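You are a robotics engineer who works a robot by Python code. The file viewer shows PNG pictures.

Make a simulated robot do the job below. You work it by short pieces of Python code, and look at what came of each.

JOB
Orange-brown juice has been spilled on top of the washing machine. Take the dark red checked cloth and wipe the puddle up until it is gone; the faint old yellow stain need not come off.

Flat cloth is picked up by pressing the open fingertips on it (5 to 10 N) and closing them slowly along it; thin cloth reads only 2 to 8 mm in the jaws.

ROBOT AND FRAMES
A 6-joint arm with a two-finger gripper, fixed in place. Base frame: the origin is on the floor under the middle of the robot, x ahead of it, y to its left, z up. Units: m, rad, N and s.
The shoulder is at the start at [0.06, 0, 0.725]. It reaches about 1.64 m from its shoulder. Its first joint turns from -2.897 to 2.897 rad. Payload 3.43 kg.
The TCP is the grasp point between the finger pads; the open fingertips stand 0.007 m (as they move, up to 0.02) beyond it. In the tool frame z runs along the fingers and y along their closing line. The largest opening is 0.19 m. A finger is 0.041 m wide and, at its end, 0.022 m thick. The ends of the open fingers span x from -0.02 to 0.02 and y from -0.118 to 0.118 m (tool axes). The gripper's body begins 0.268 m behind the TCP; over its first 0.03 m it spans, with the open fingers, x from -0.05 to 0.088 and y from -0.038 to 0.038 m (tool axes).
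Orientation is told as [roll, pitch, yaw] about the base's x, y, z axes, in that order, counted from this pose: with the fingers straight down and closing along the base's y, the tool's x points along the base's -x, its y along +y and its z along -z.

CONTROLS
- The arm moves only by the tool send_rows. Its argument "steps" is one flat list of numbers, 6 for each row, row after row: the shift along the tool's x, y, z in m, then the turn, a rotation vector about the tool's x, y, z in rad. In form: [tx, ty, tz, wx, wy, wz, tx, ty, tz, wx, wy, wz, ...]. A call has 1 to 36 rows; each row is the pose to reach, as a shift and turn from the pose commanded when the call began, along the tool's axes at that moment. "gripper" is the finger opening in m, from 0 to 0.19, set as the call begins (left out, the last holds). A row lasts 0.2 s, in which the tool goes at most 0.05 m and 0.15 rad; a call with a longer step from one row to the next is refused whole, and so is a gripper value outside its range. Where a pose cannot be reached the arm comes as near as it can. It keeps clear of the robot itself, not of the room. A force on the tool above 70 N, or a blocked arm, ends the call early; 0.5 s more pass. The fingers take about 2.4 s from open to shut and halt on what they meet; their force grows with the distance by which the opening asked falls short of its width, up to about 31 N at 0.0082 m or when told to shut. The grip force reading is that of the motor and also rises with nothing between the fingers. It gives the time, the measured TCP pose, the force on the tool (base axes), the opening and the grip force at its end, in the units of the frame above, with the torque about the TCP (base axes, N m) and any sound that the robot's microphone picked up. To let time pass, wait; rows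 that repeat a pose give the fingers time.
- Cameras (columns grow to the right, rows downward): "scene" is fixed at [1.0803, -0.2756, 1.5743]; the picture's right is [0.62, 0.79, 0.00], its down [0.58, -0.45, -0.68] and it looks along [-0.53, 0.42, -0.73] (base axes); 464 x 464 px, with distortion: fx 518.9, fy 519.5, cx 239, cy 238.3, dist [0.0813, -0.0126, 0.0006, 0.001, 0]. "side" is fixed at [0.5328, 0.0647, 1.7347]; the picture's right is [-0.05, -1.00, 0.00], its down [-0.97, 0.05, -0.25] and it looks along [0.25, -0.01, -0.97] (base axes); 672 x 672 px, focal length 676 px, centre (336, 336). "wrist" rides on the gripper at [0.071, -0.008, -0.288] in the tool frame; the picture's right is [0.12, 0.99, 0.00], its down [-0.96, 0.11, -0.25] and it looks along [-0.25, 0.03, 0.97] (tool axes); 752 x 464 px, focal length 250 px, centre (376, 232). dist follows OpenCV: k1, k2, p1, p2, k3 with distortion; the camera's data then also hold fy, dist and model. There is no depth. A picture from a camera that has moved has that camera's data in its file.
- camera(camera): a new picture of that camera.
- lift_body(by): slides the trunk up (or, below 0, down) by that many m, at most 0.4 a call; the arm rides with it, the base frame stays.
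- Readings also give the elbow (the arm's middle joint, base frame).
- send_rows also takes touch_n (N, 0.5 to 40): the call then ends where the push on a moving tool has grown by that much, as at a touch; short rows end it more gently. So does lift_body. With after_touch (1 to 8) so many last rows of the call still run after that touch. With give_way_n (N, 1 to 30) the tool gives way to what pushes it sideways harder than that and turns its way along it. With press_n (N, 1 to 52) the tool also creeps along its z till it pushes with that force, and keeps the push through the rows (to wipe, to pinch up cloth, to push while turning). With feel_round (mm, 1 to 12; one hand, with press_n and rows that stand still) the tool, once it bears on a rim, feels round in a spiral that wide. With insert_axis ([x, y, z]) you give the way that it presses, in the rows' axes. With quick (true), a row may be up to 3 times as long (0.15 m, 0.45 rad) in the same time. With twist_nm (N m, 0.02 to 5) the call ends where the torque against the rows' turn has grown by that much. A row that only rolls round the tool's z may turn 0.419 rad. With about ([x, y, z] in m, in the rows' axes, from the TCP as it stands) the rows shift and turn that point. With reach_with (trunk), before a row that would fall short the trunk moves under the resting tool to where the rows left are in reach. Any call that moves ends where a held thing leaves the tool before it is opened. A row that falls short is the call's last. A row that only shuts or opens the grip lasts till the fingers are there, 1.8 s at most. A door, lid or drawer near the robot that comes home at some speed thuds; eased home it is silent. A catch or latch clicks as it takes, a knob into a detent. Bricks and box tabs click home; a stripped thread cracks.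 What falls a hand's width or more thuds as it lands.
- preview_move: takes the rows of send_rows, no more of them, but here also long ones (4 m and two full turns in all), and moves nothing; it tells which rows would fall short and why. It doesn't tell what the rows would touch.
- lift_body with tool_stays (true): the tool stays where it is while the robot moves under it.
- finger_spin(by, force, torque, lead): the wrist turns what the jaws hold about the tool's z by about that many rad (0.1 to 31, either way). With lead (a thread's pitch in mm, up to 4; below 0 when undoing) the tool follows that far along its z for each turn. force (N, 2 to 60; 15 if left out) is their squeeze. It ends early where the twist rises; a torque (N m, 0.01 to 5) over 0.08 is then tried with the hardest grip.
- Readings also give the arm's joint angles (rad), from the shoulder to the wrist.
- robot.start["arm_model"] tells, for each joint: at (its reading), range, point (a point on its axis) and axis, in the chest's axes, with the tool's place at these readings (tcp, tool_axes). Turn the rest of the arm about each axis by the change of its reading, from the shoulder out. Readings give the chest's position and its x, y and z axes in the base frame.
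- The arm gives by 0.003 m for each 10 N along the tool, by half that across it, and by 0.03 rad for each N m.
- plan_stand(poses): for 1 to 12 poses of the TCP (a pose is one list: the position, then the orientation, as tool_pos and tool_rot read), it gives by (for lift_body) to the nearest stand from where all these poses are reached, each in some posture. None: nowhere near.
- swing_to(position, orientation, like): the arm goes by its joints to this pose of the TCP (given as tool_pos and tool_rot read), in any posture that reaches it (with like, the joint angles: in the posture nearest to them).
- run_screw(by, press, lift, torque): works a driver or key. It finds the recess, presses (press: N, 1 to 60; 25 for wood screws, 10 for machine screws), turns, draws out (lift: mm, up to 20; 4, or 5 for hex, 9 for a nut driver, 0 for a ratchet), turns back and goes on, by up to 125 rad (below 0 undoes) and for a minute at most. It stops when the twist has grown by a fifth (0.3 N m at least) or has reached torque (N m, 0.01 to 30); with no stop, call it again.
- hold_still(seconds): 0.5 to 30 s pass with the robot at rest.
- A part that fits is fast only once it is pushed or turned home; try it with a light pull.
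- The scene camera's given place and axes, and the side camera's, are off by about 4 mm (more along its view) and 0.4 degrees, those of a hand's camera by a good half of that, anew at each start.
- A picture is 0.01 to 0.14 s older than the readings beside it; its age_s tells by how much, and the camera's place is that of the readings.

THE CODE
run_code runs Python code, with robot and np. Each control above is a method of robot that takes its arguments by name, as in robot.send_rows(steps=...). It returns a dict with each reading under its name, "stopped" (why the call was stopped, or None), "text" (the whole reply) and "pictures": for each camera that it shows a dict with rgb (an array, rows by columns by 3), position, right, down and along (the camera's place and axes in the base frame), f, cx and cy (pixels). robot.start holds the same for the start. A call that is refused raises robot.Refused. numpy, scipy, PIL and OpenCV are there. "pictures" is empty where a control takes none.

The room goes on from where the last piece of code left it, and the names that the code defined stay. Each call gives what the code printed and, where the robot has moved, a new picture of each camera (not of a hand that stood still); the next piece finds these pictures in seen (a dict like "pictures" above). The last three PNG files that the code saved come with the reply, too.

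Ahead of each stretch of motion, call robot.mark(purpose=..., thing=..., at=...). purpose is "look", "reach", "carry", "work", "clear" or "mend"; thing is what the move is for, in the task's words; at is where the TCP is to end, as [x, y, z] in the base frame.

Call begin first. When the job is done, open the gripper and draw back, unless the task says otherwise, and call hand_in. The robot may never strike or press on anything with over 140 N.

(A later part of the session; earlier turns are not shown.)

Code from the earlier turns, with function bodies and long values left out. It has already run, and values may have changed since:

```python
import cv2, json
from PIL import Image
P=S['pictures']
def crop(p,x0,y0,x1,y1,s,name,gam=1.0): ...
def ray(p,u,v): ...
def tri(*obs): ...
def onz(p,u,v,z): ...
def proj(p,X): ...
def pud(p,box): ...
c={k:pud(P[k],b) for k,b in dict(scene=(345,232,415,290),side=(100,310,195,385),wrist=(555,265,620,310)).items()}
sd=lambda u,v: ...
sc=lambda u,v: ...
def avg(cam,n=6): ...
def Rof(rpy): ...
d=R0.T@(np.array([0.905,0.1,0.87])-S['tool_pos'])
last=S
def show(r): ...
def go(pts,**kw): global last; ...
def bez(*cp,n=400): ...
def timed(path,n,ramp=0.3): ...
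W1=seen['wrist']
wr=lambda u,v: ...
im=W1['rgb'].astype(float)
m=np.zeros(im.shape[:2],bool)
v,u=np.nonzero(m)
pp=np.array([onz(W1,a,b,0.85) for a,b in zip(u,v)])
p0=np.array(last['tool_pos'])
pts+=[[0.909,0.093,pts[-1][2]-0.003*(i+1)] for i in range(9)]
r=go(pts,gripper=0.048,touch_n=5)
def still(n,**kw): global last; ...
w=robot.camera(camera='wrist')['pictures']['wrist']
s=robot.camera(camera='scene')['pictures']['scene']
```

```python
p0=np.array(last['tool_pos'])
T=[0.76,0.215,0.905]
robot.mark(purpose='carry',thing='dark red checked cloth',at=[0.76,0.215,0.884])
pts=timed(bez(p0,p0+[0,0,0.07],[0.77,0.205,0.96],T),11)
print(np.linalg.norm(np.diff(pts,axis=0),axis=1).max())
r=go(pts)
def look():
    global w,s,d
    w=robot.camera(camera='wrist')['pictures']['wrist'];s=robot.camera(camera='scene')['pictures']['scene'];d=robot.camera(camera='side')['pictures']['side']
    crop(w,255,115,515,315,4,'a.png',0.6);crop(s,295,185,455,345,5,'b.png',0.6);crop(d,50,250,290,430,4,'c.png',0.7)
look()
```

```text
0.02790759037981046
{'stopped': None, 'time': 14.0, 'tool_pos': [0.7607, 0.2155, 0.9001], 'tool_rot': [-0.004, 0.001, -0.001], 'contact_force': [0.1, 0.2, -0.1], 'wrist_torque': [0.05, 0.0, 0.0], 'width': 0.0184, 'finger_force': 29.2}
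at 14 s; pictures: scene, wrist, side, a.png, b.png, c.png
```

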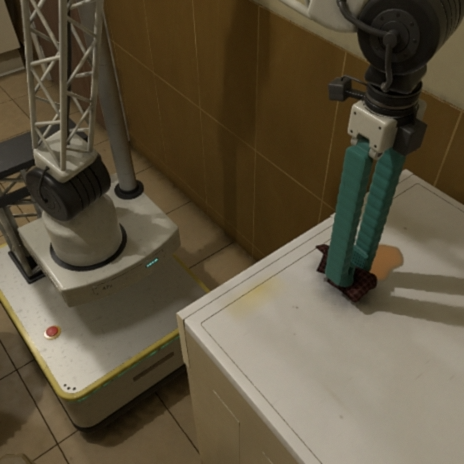

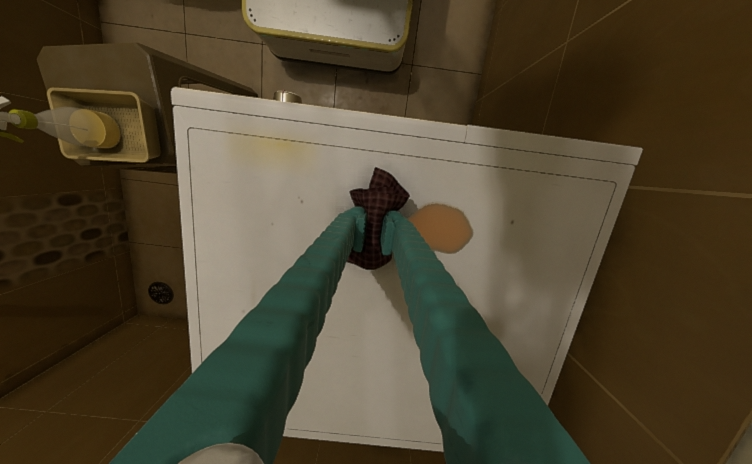

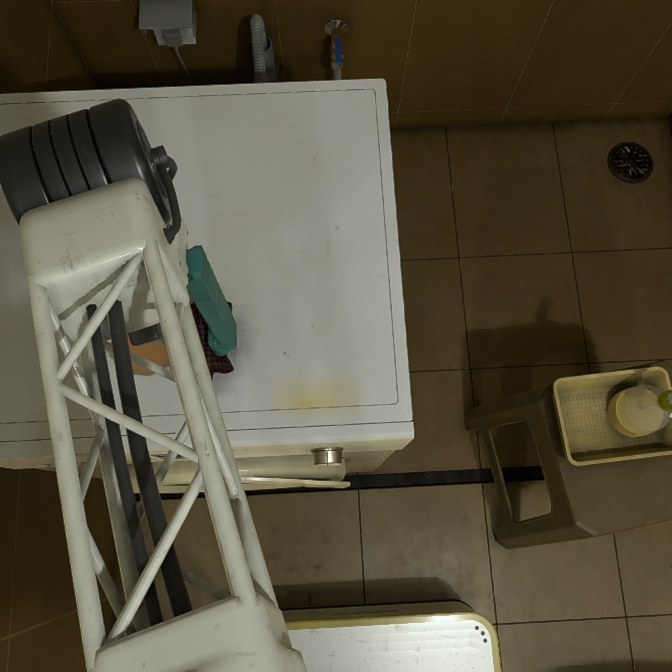

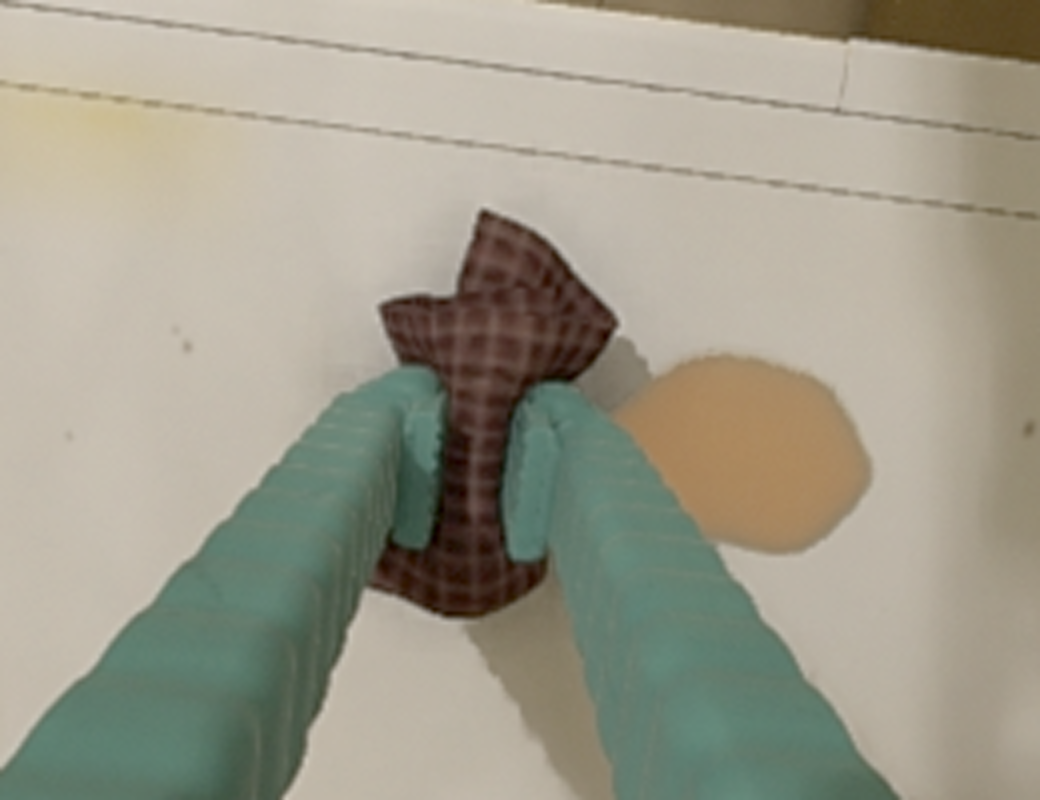

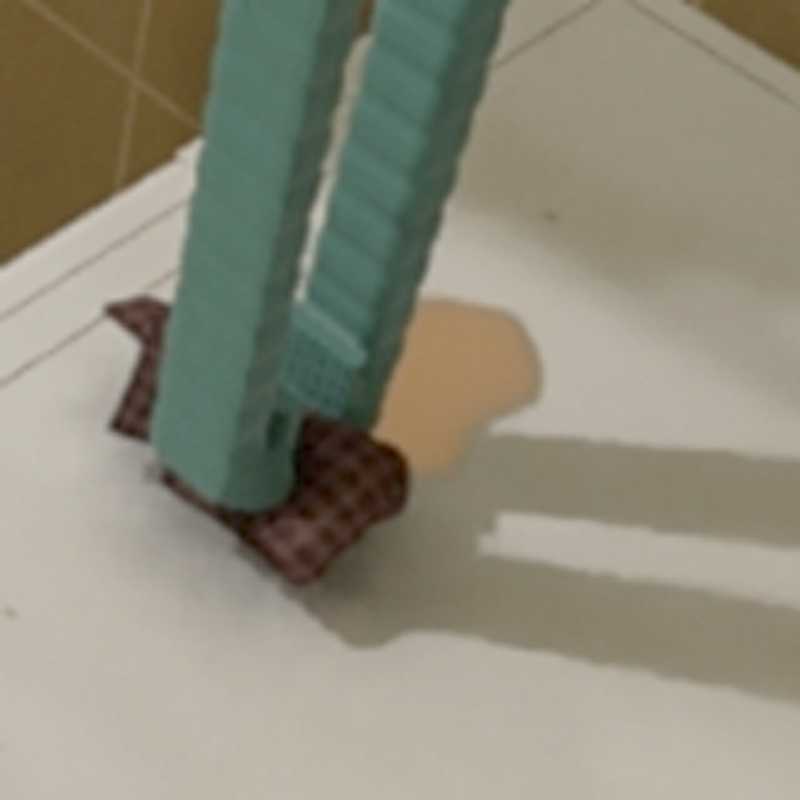

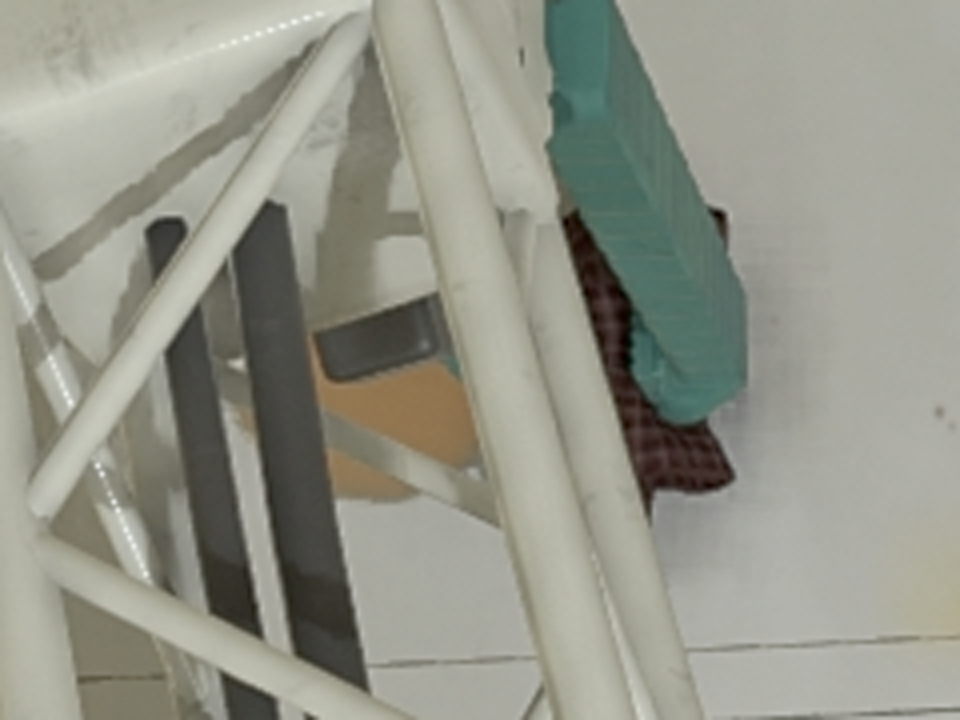

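```python
robot.mark(purpose='work',thing='juice puddle',at=[0.76,0.39,0.884])
p0=np.array(last['tool_pos'])
r=go([p0+[0,0,-0.004*(i+1)] for i in range(7)],touch_n=3)
p0=np.array(last['tool_pos'])
pts=timed(bez(p0,[0.76,0.39,p0[2]]),20,ramp=0.15)
r=go(pts,press_n=7)
look()
```

```text
{'stopped': "stopped in row 5: the force on the tool changed by as much as was asked; the commanded pose now lies on the row's line, as far along as the tool got", 'time': 15.6, 'tool_pos': [0.7608, 0.2158, 0.8883], 'tool_rot': [-0.004, -0.001, -0.001], 'contact_force': [0.6, -0.5, 1.2], 'wrist_torque': [-0.01, 0.03, -0.03], 'width': 0.0184, 'finger_force': 29.3}
{'stopped': None, 'time': 19.9, 'tool_pos': [0.7611, 0.3903, 0.8863], 'tool_rot': [-0.009, -0.003, -0.002], 'contact_force': [0.2, -2.1, 5.8], 'wrist_torque': [-0.15, -0.08, -0.04], 'width': 0.0184, 'finger_force': 29.2}
at 20 s; pictures: scene, wrist, side, a.png, b.png, c.png
```

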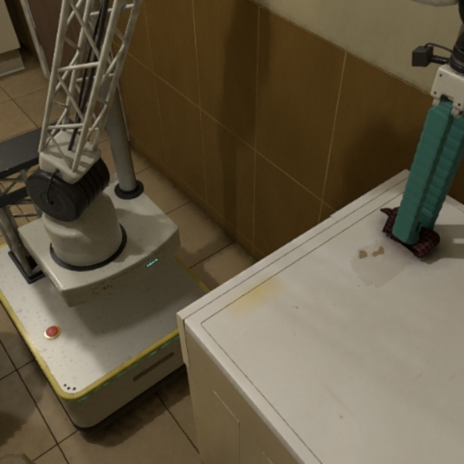

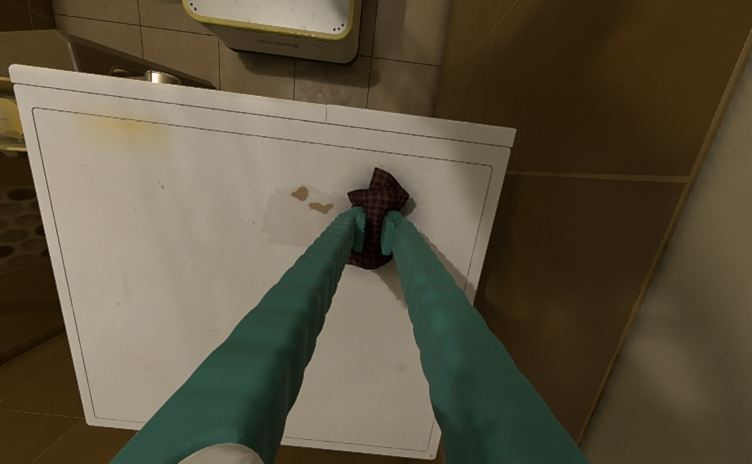

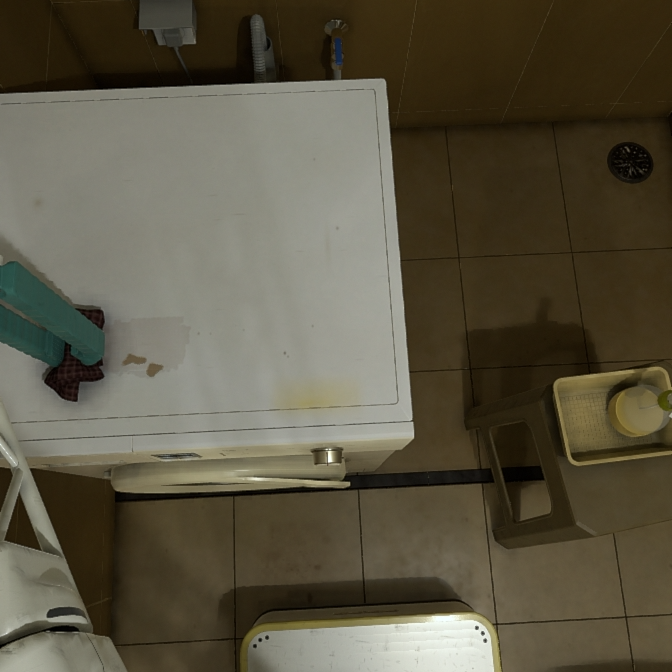

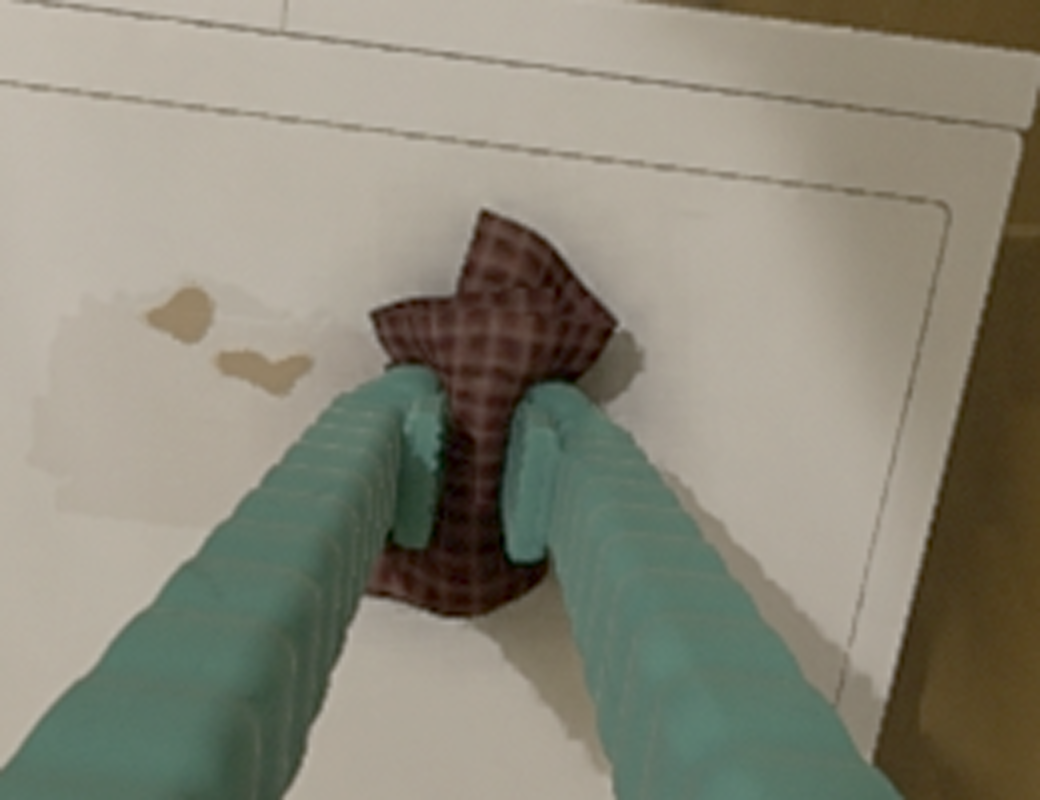

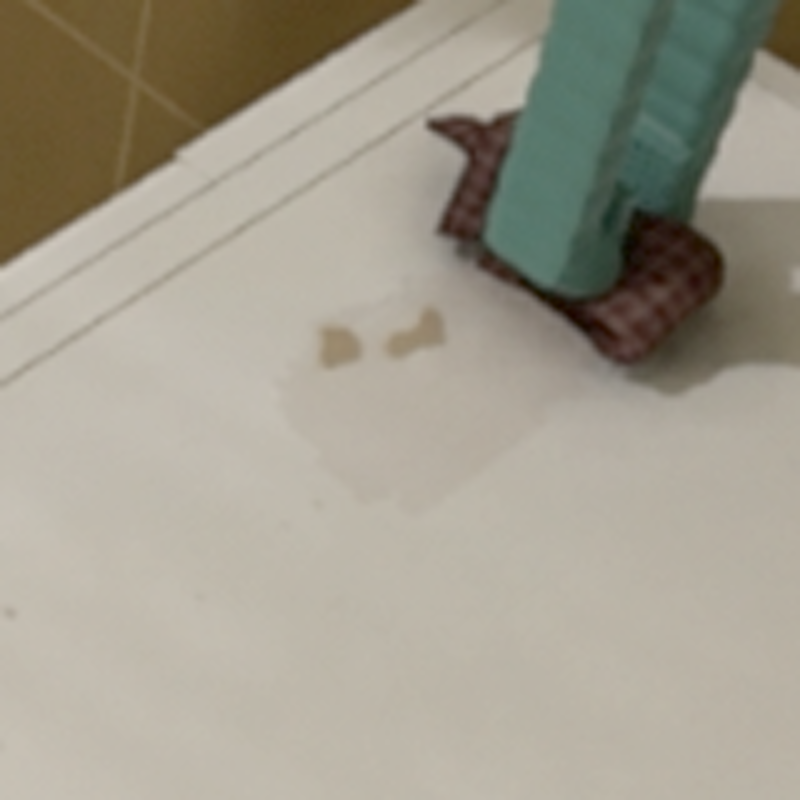

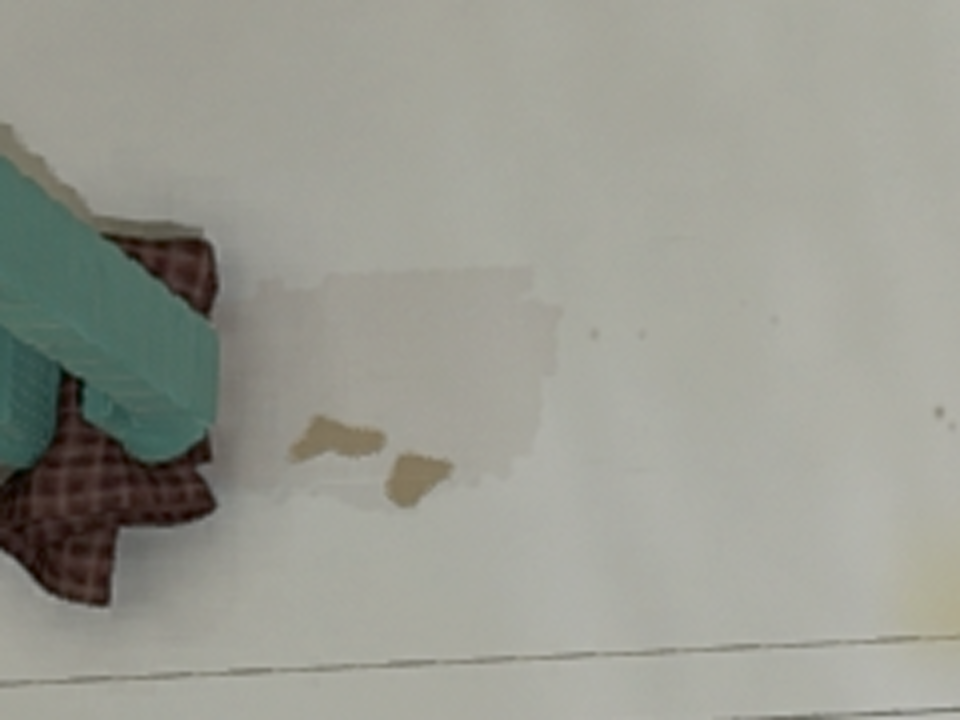

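```python
for uv in [(185,315),(265,370),(30,455),(60,510),(190,280)]:
    print(onz(w,255+uv[0]/4,115+uv[1]/4,0.85).round(3))
D1=d
p0=np.array(last['tool_pos']);z=p0[2]
path=np.vstack([bez(p0,[0.728,0.395,z],[0.728,0.355,z]),bez([0.728,0.355,z],[0.728,0.205,z])[1:]])
robot.mark(purpose='work',thing='juice puddle',at=[0.728,0.205,0.886])
r=go(timed(path,24,ramp=0.12),press_n=8)
look()
```

```text
[0.733 0.29  0.85 ]
[0.748 0.317 0.85 ]
[0.786 0.241 0.85 ]
[0.804 0.251 0.85 ]
[0.722 0.291 0.85 ]
{'stopped': None, 'time': 25.1, 'tool_pos': [0.7276, 0.2056, 0.8849], 'tool_rot': [0.0, -0.003, -0.001], 'contact_force': [0.8, 2.1, 7.0], 'wrist_torque': [0.0, -0.01, 0.03], 'width': 0.0184, 'finger_force': 29.1}
at 25 s; pictures: scene, wrist, side, a.png, b.png, c.png
```

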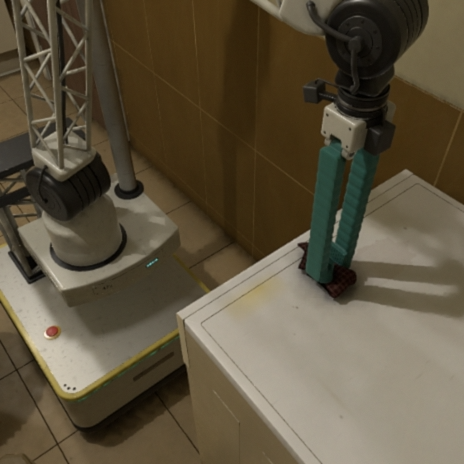

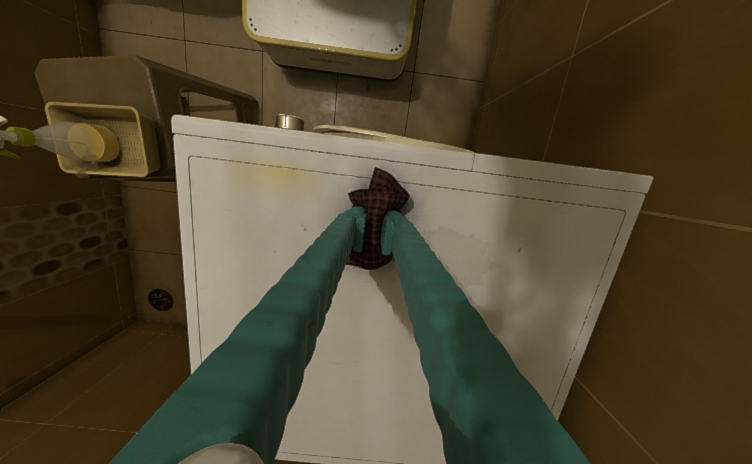

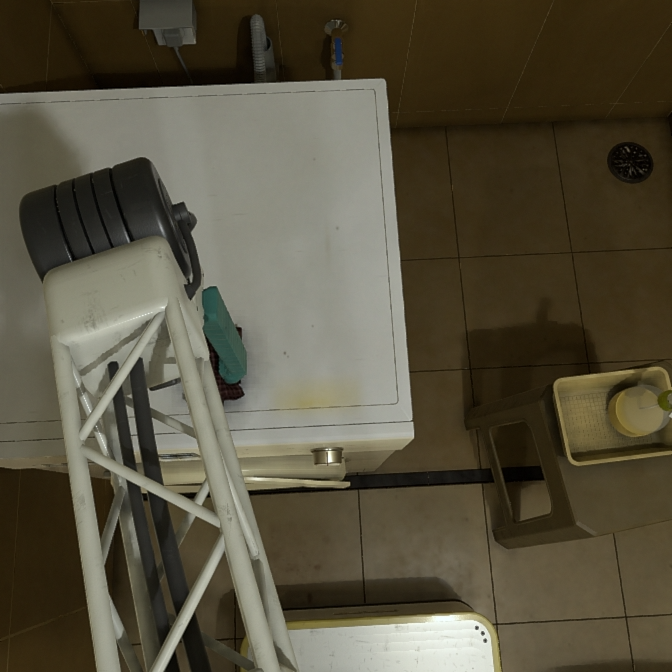

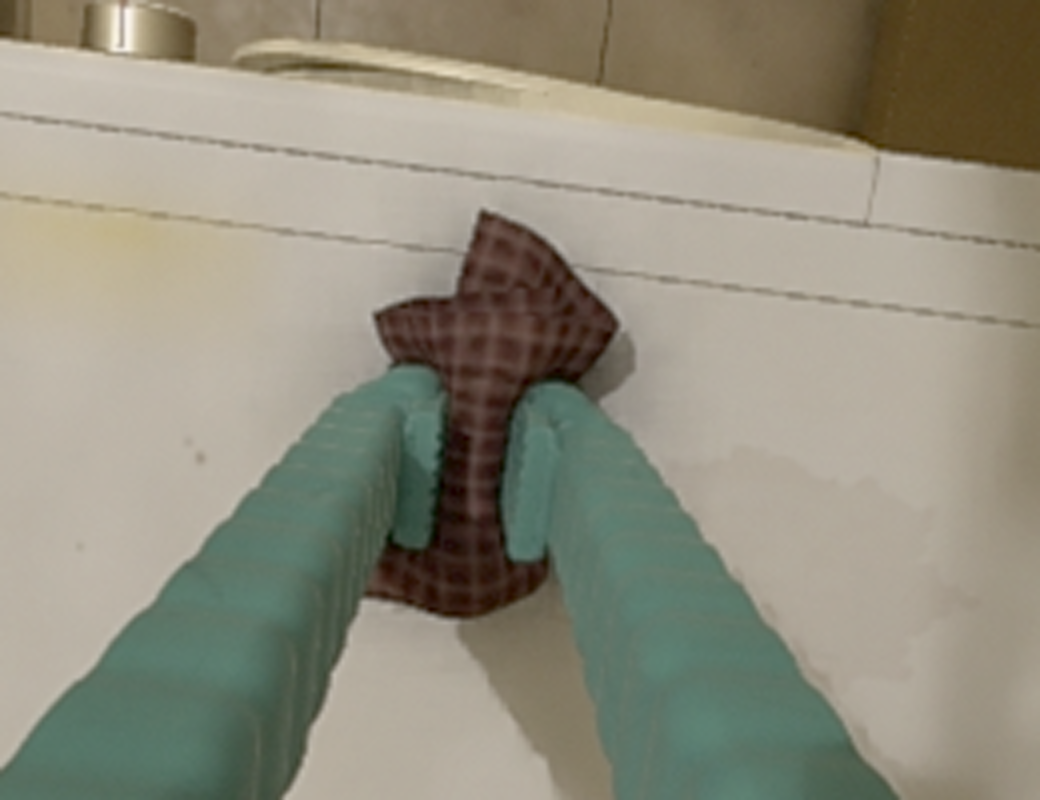

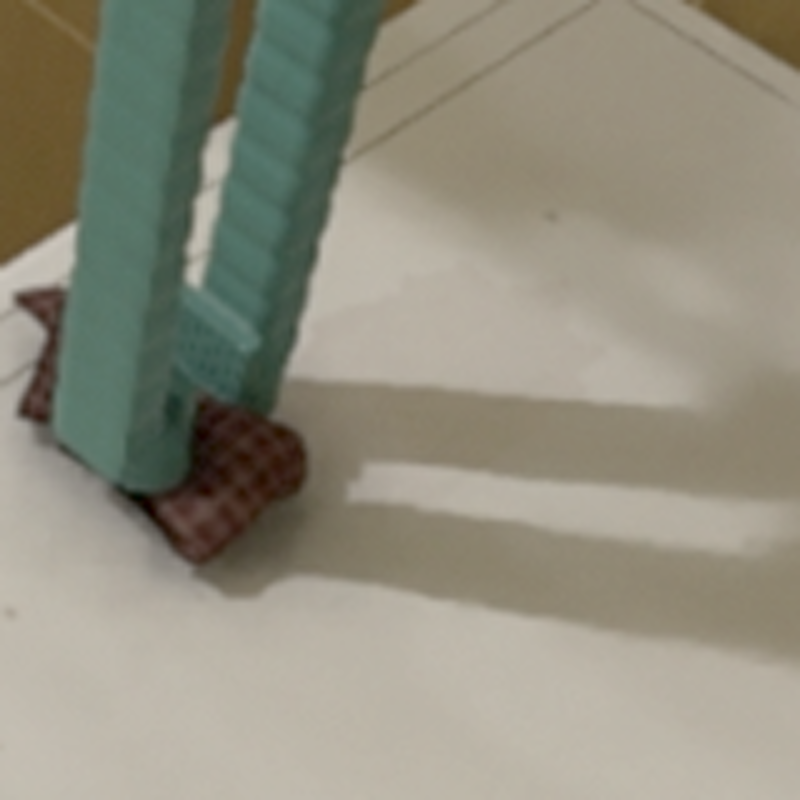

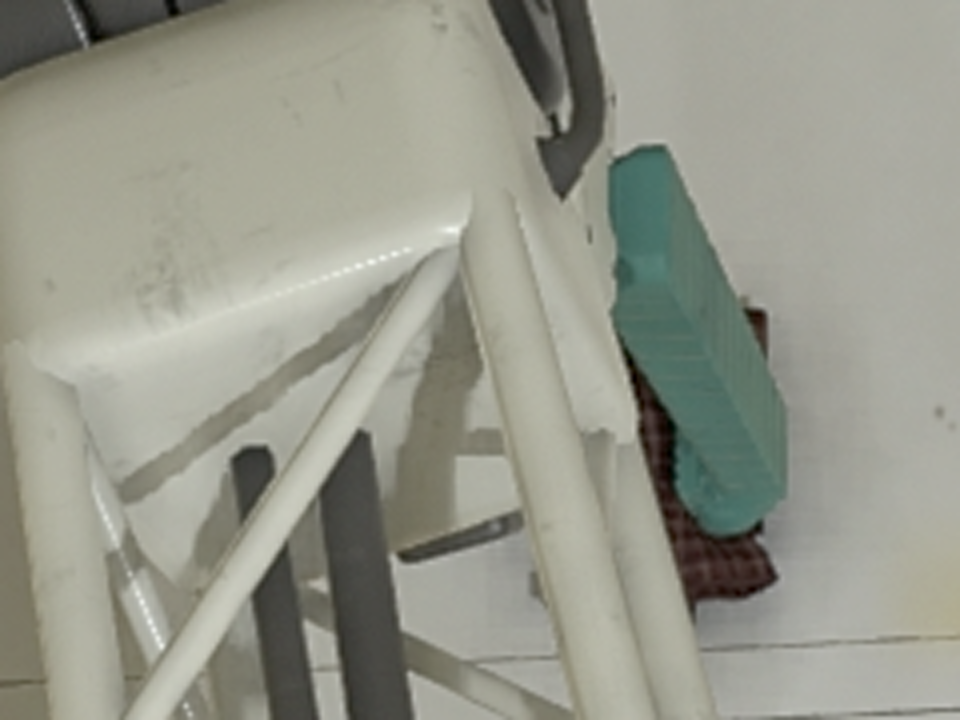

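```python
p0=np.array(last['tool_pos']);z=p0[2]
path=np.vstack([bez(p0,[0.772,0.195,z],[0.772,0.235,z]),bez([0.772,0.235,z],[0.772,0.41,z])[1:]])
robot.mark(purpose='work',thing='juice puddle',at=[0.772,0.41,0.885])
r=go(timed(path,26,ramp=0.12),press_n=8)
look()
def enh(p,box,s,name,g=5):
    x0,y0,x1,y1=box;im=p['rgb'][y0:y1,x0:x1].astype(np.float32);im=cv2.GaussianBlur(im,(0,0),0.8)
    m=np.median(im.reshape(-1,3),0);o=np.clip(150+(im-m)*g,0,255).astype(np.uint8)
    o=cv2.resize(o,None,fx=s,fy=s,interpolation=cv2.INTER_CUBIC)
    if name: Image.fromarray(o).save(name)
    return o
D3=d
Image.fromarray(np.vstack([enh(D1,(60,290,260,400),4,None),enh(D3,(60,290,260,400),4,None)])).save('b.png')
```

```text
{'stopped': None, 'time': 30.6, 'tool_pos': [0.7717, 0.4078, 0.8849], 'tool_rot': [-0.011, -0.001, -0.003], 'contact_force': [-0.9, -2.6, 7.4], 'wrist_torque': [-0.16, -0.02, 0.01], 'width': 0.0184, 'finger_force': 28.9}
at 31 s; pictures: scene, wrist, side, a.png, c.png, b.png
```

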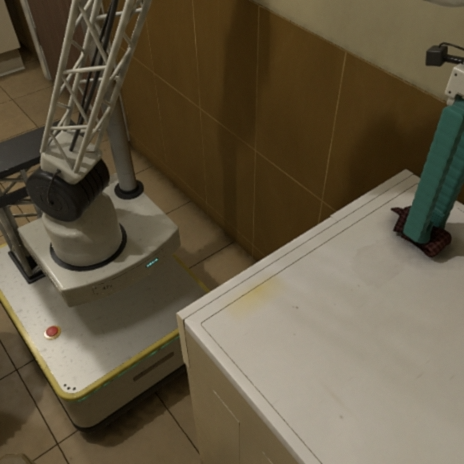

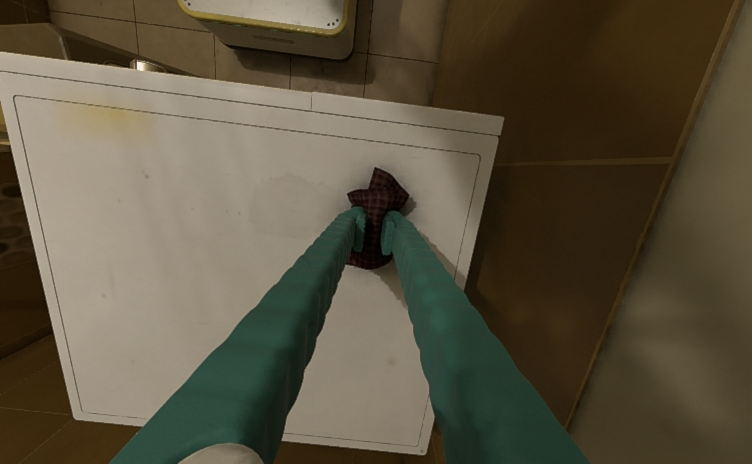

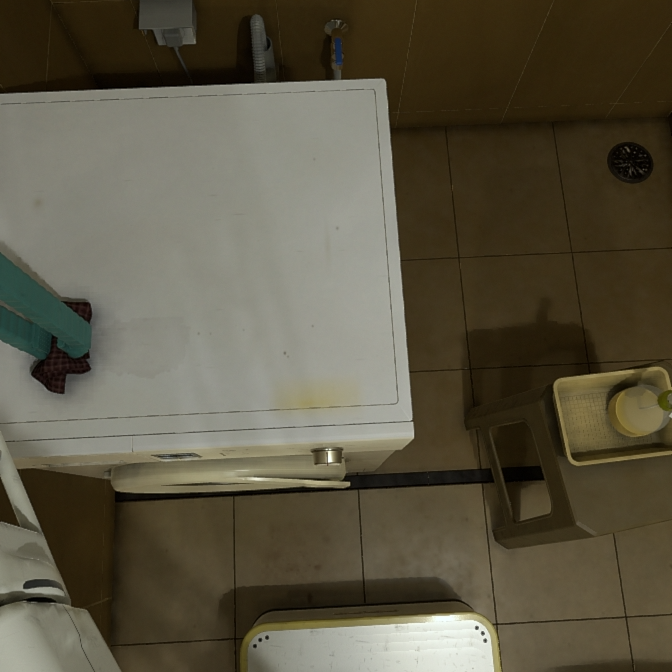

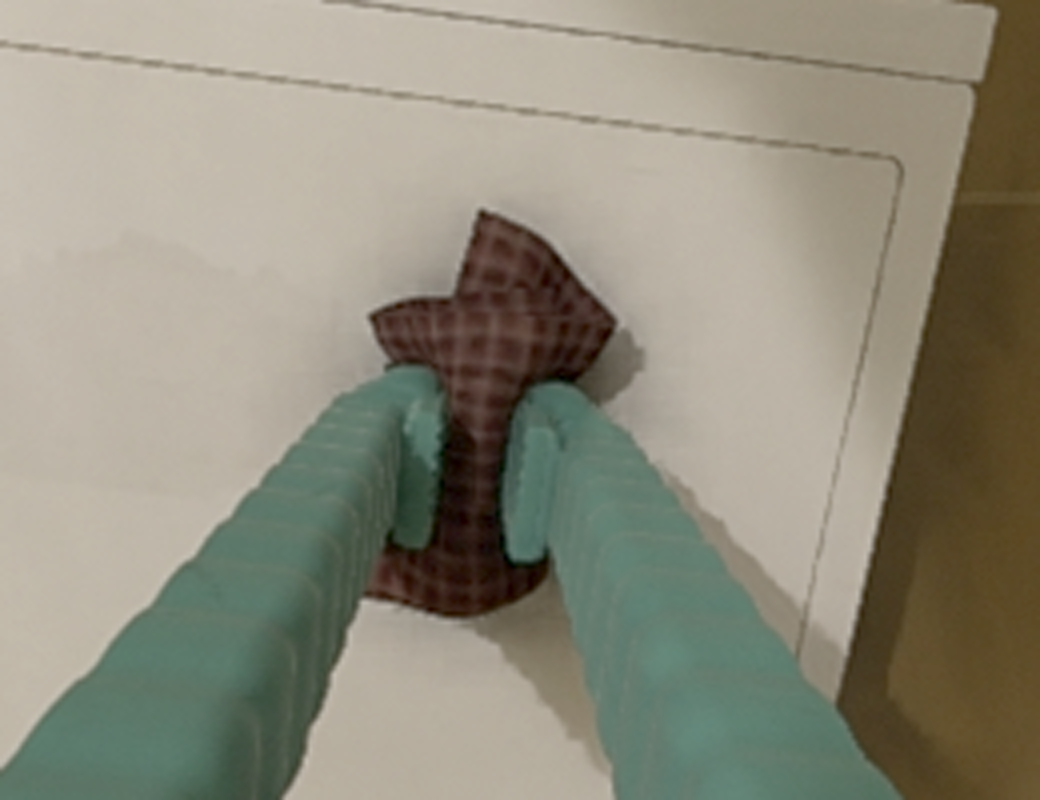

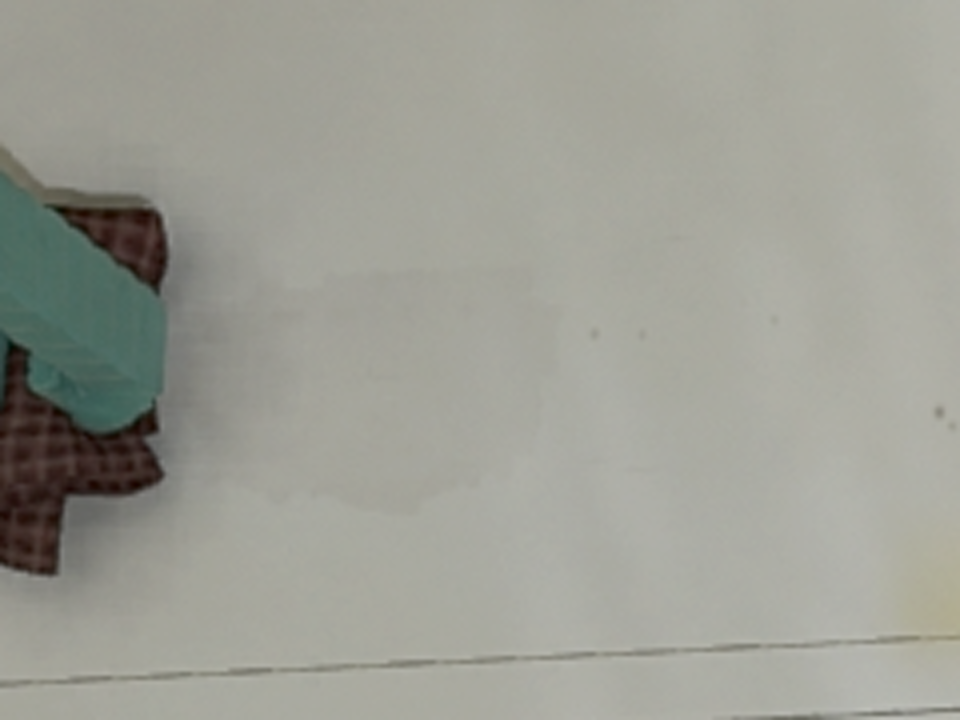

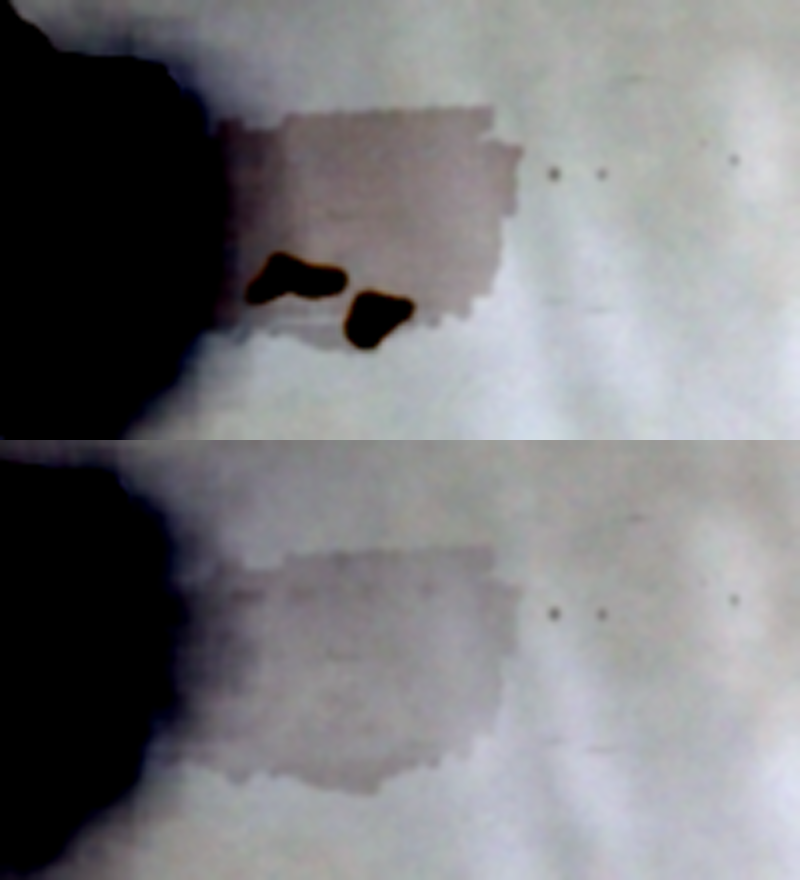

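```python
p0=np.array(last['tool_pos']);z=p0[2]
path=np.vstack([bez(p0,[0.742,0.41,z],[0.742,0.375,z]),bez([0.742,0.375,z],[0.742,0.27,z])[1:],bez([0.742,0.27,z],[0.742,0.23,z],[0.755,0.205,z])[1:]])
robot.mark(purpose='work',thing='juice puddle',at=[0.755,0.205,0.885])
r=go(timed(path,25,ramp=0.12),press_n=8)
p0=np.array(last['tool_pos'])
robot.mark(purpose='carry',thing='dark red checked cloth',at=[0.909,0.094,0.888])
r=go(timed(bez(p0,p0+[0.005,-0.005,0.06],[0.90,0.10,0.95],[0.909,0.094,0.903]),11))
look()
D4=d
Image.fromarray(np.vstack([enh(D3,(30,290,230,400),4,None),enh(D4,(30,290,230,400),4,None)])).save('b.png')
enh(w,(470,50,700,200),4,'a.png',4);
```

```text
{'stopped': None, 'time': 36.0, 'tool_pos': [0.7542, 0.2075, 0.8846], 'tool_rot': [-0.002, -0.001, -0.001], 'contact_force': [-0.7, 2.5, 8.0], 'wrist_torque': [-0.01, 0.01, -0.05], 'width': 0.0179, 'finger_force': 28.3}
{'stopped': None, 'time': 38.7, 'tool_pos': [0.9068, 0.0926, 0.8995], 'tool_rot': [-0.003, -0.001, 0.0], 'contact_force': [-0.1, 0.7, 0.4], 'wrist_torque': [0.03, 0.01, 0.01], 'width': 0.0184, 'finger_force': 28.3}
at 39 s; pictures: scene, wrist, side, c.png, b.png, a.png
```

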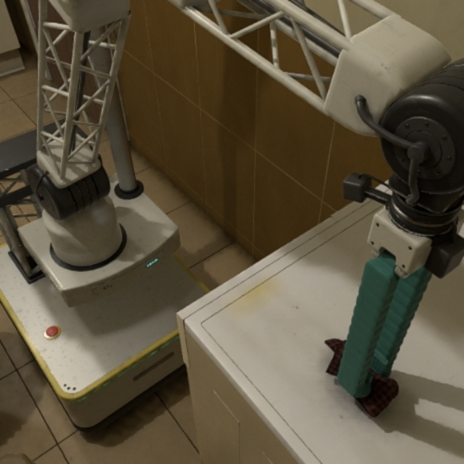

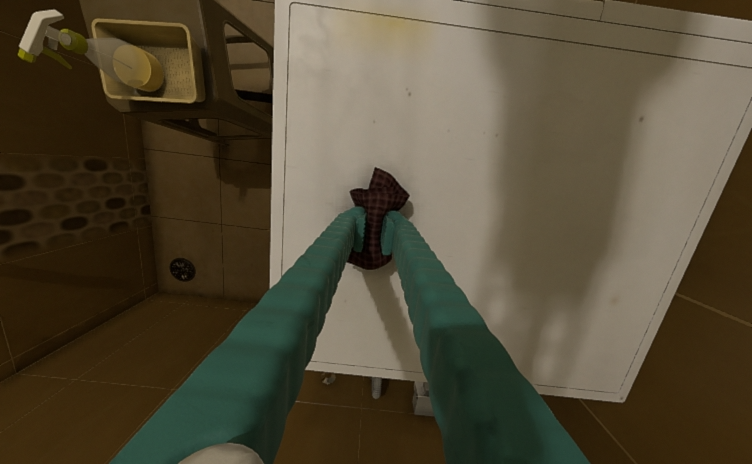

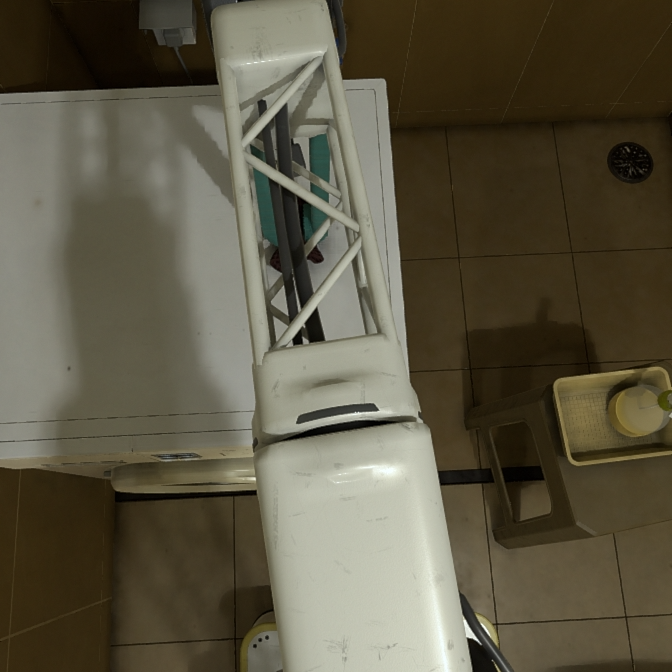

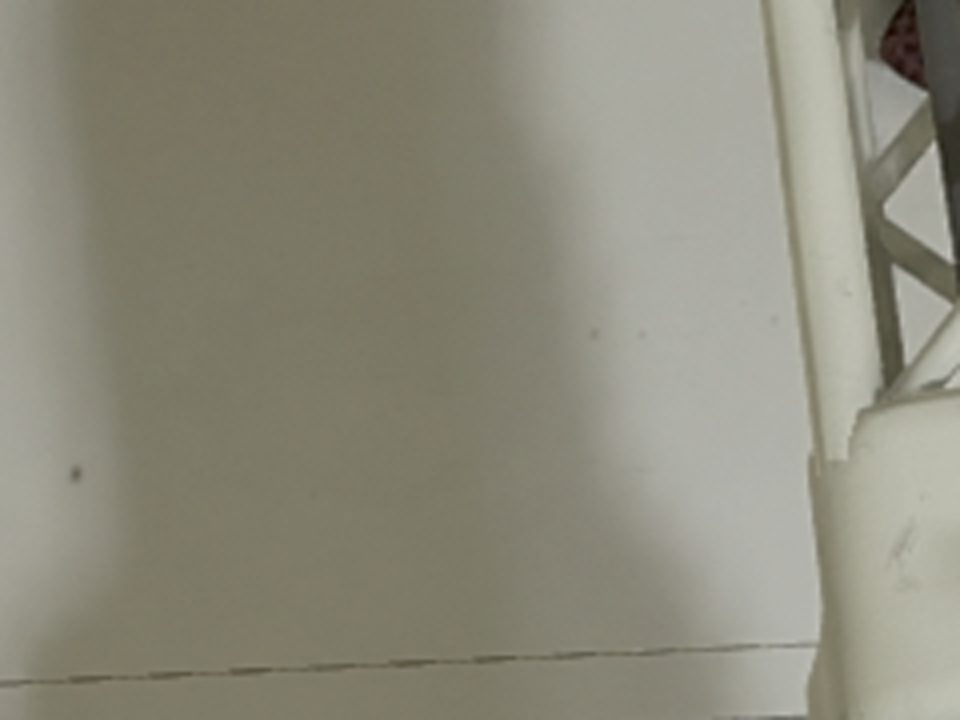

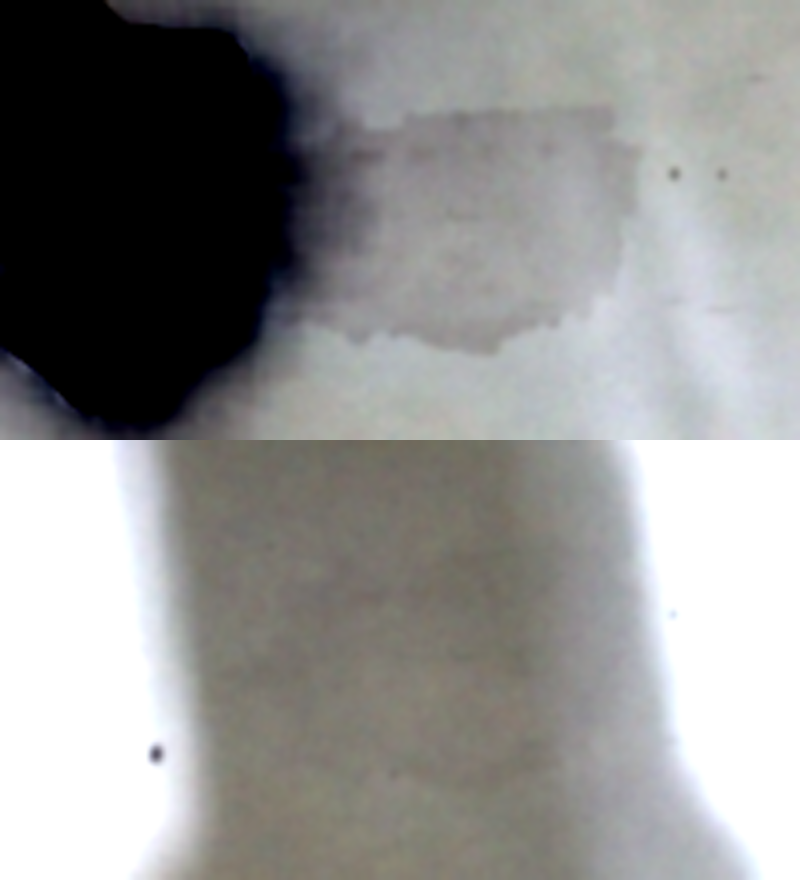

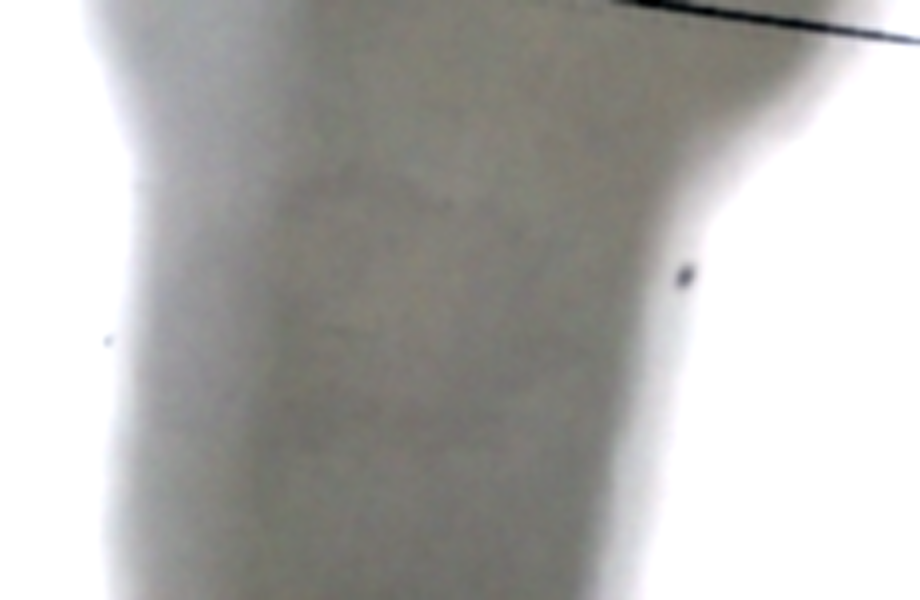

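```python
p0=np.array(last['tool_pos'])
r=go([p0+[0,0,-0.004*(i+1)] for i in range(5)],touch_n=2)
robot.mark(purpose='clear',thing='dark red checked cloth',at=[0.80,-0.06,1.06])
still(4,gripper=0.065)
p0=np.array(last['tool_pos'])
pts=timed(bez(p0,p0+[0,0,0.15],[0.80,-0.06,1.06]),12)
r=go(pts,gripper=0.10)
look()
crop(d,240,175,360,305,6,'a.png',0.6)
enh(d,(20,280,260,410),4,'b.png');
```

```text
{'stopped': "stopped in row 5: the force on the tool changed by as much as was asked; the commanded pose now lies on the row's line, as far along as the tool got", 'time': 40.1, 'tool_pos': [0.9105, 0.0922, 0.8878], 'tool_rot': [-0.003, 0.001, -0.001], 'contact_force': [0.6, 0.3, 1.9], 'wrist_torque': [-0.02, -0.04, -0.04], 'width': 0.0184, 'finger_force': 28.6}
{'stopped': None, 'time': 41.9, 'tool_pos': [0.9101, 0.0933, 0.8872], 'tool_rot': [-0.004, 0.0, -0.001], 'contact_force': [0.4, 0.9, 0.6], 'wrist_torque': [0.0, -0.05, -0.01], 'width': 0.0647, 'finger_force': 0.1}
{'stopped': None, 'time': 44.8, 'tool_pos': [0.7994, -0.0599, 1.0624], 'tool_rot': [0.002, -0.004, -0.001], 'contact_force': [-0.3, -0.3, -0.4], 'wrist_torque': [0.0, -0.02, -0.01], 'width': 0.0995, 'finger_force': 0.1}
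at 45 s; pictures: scene, wrist, side, c.png, a.png, b.png
```

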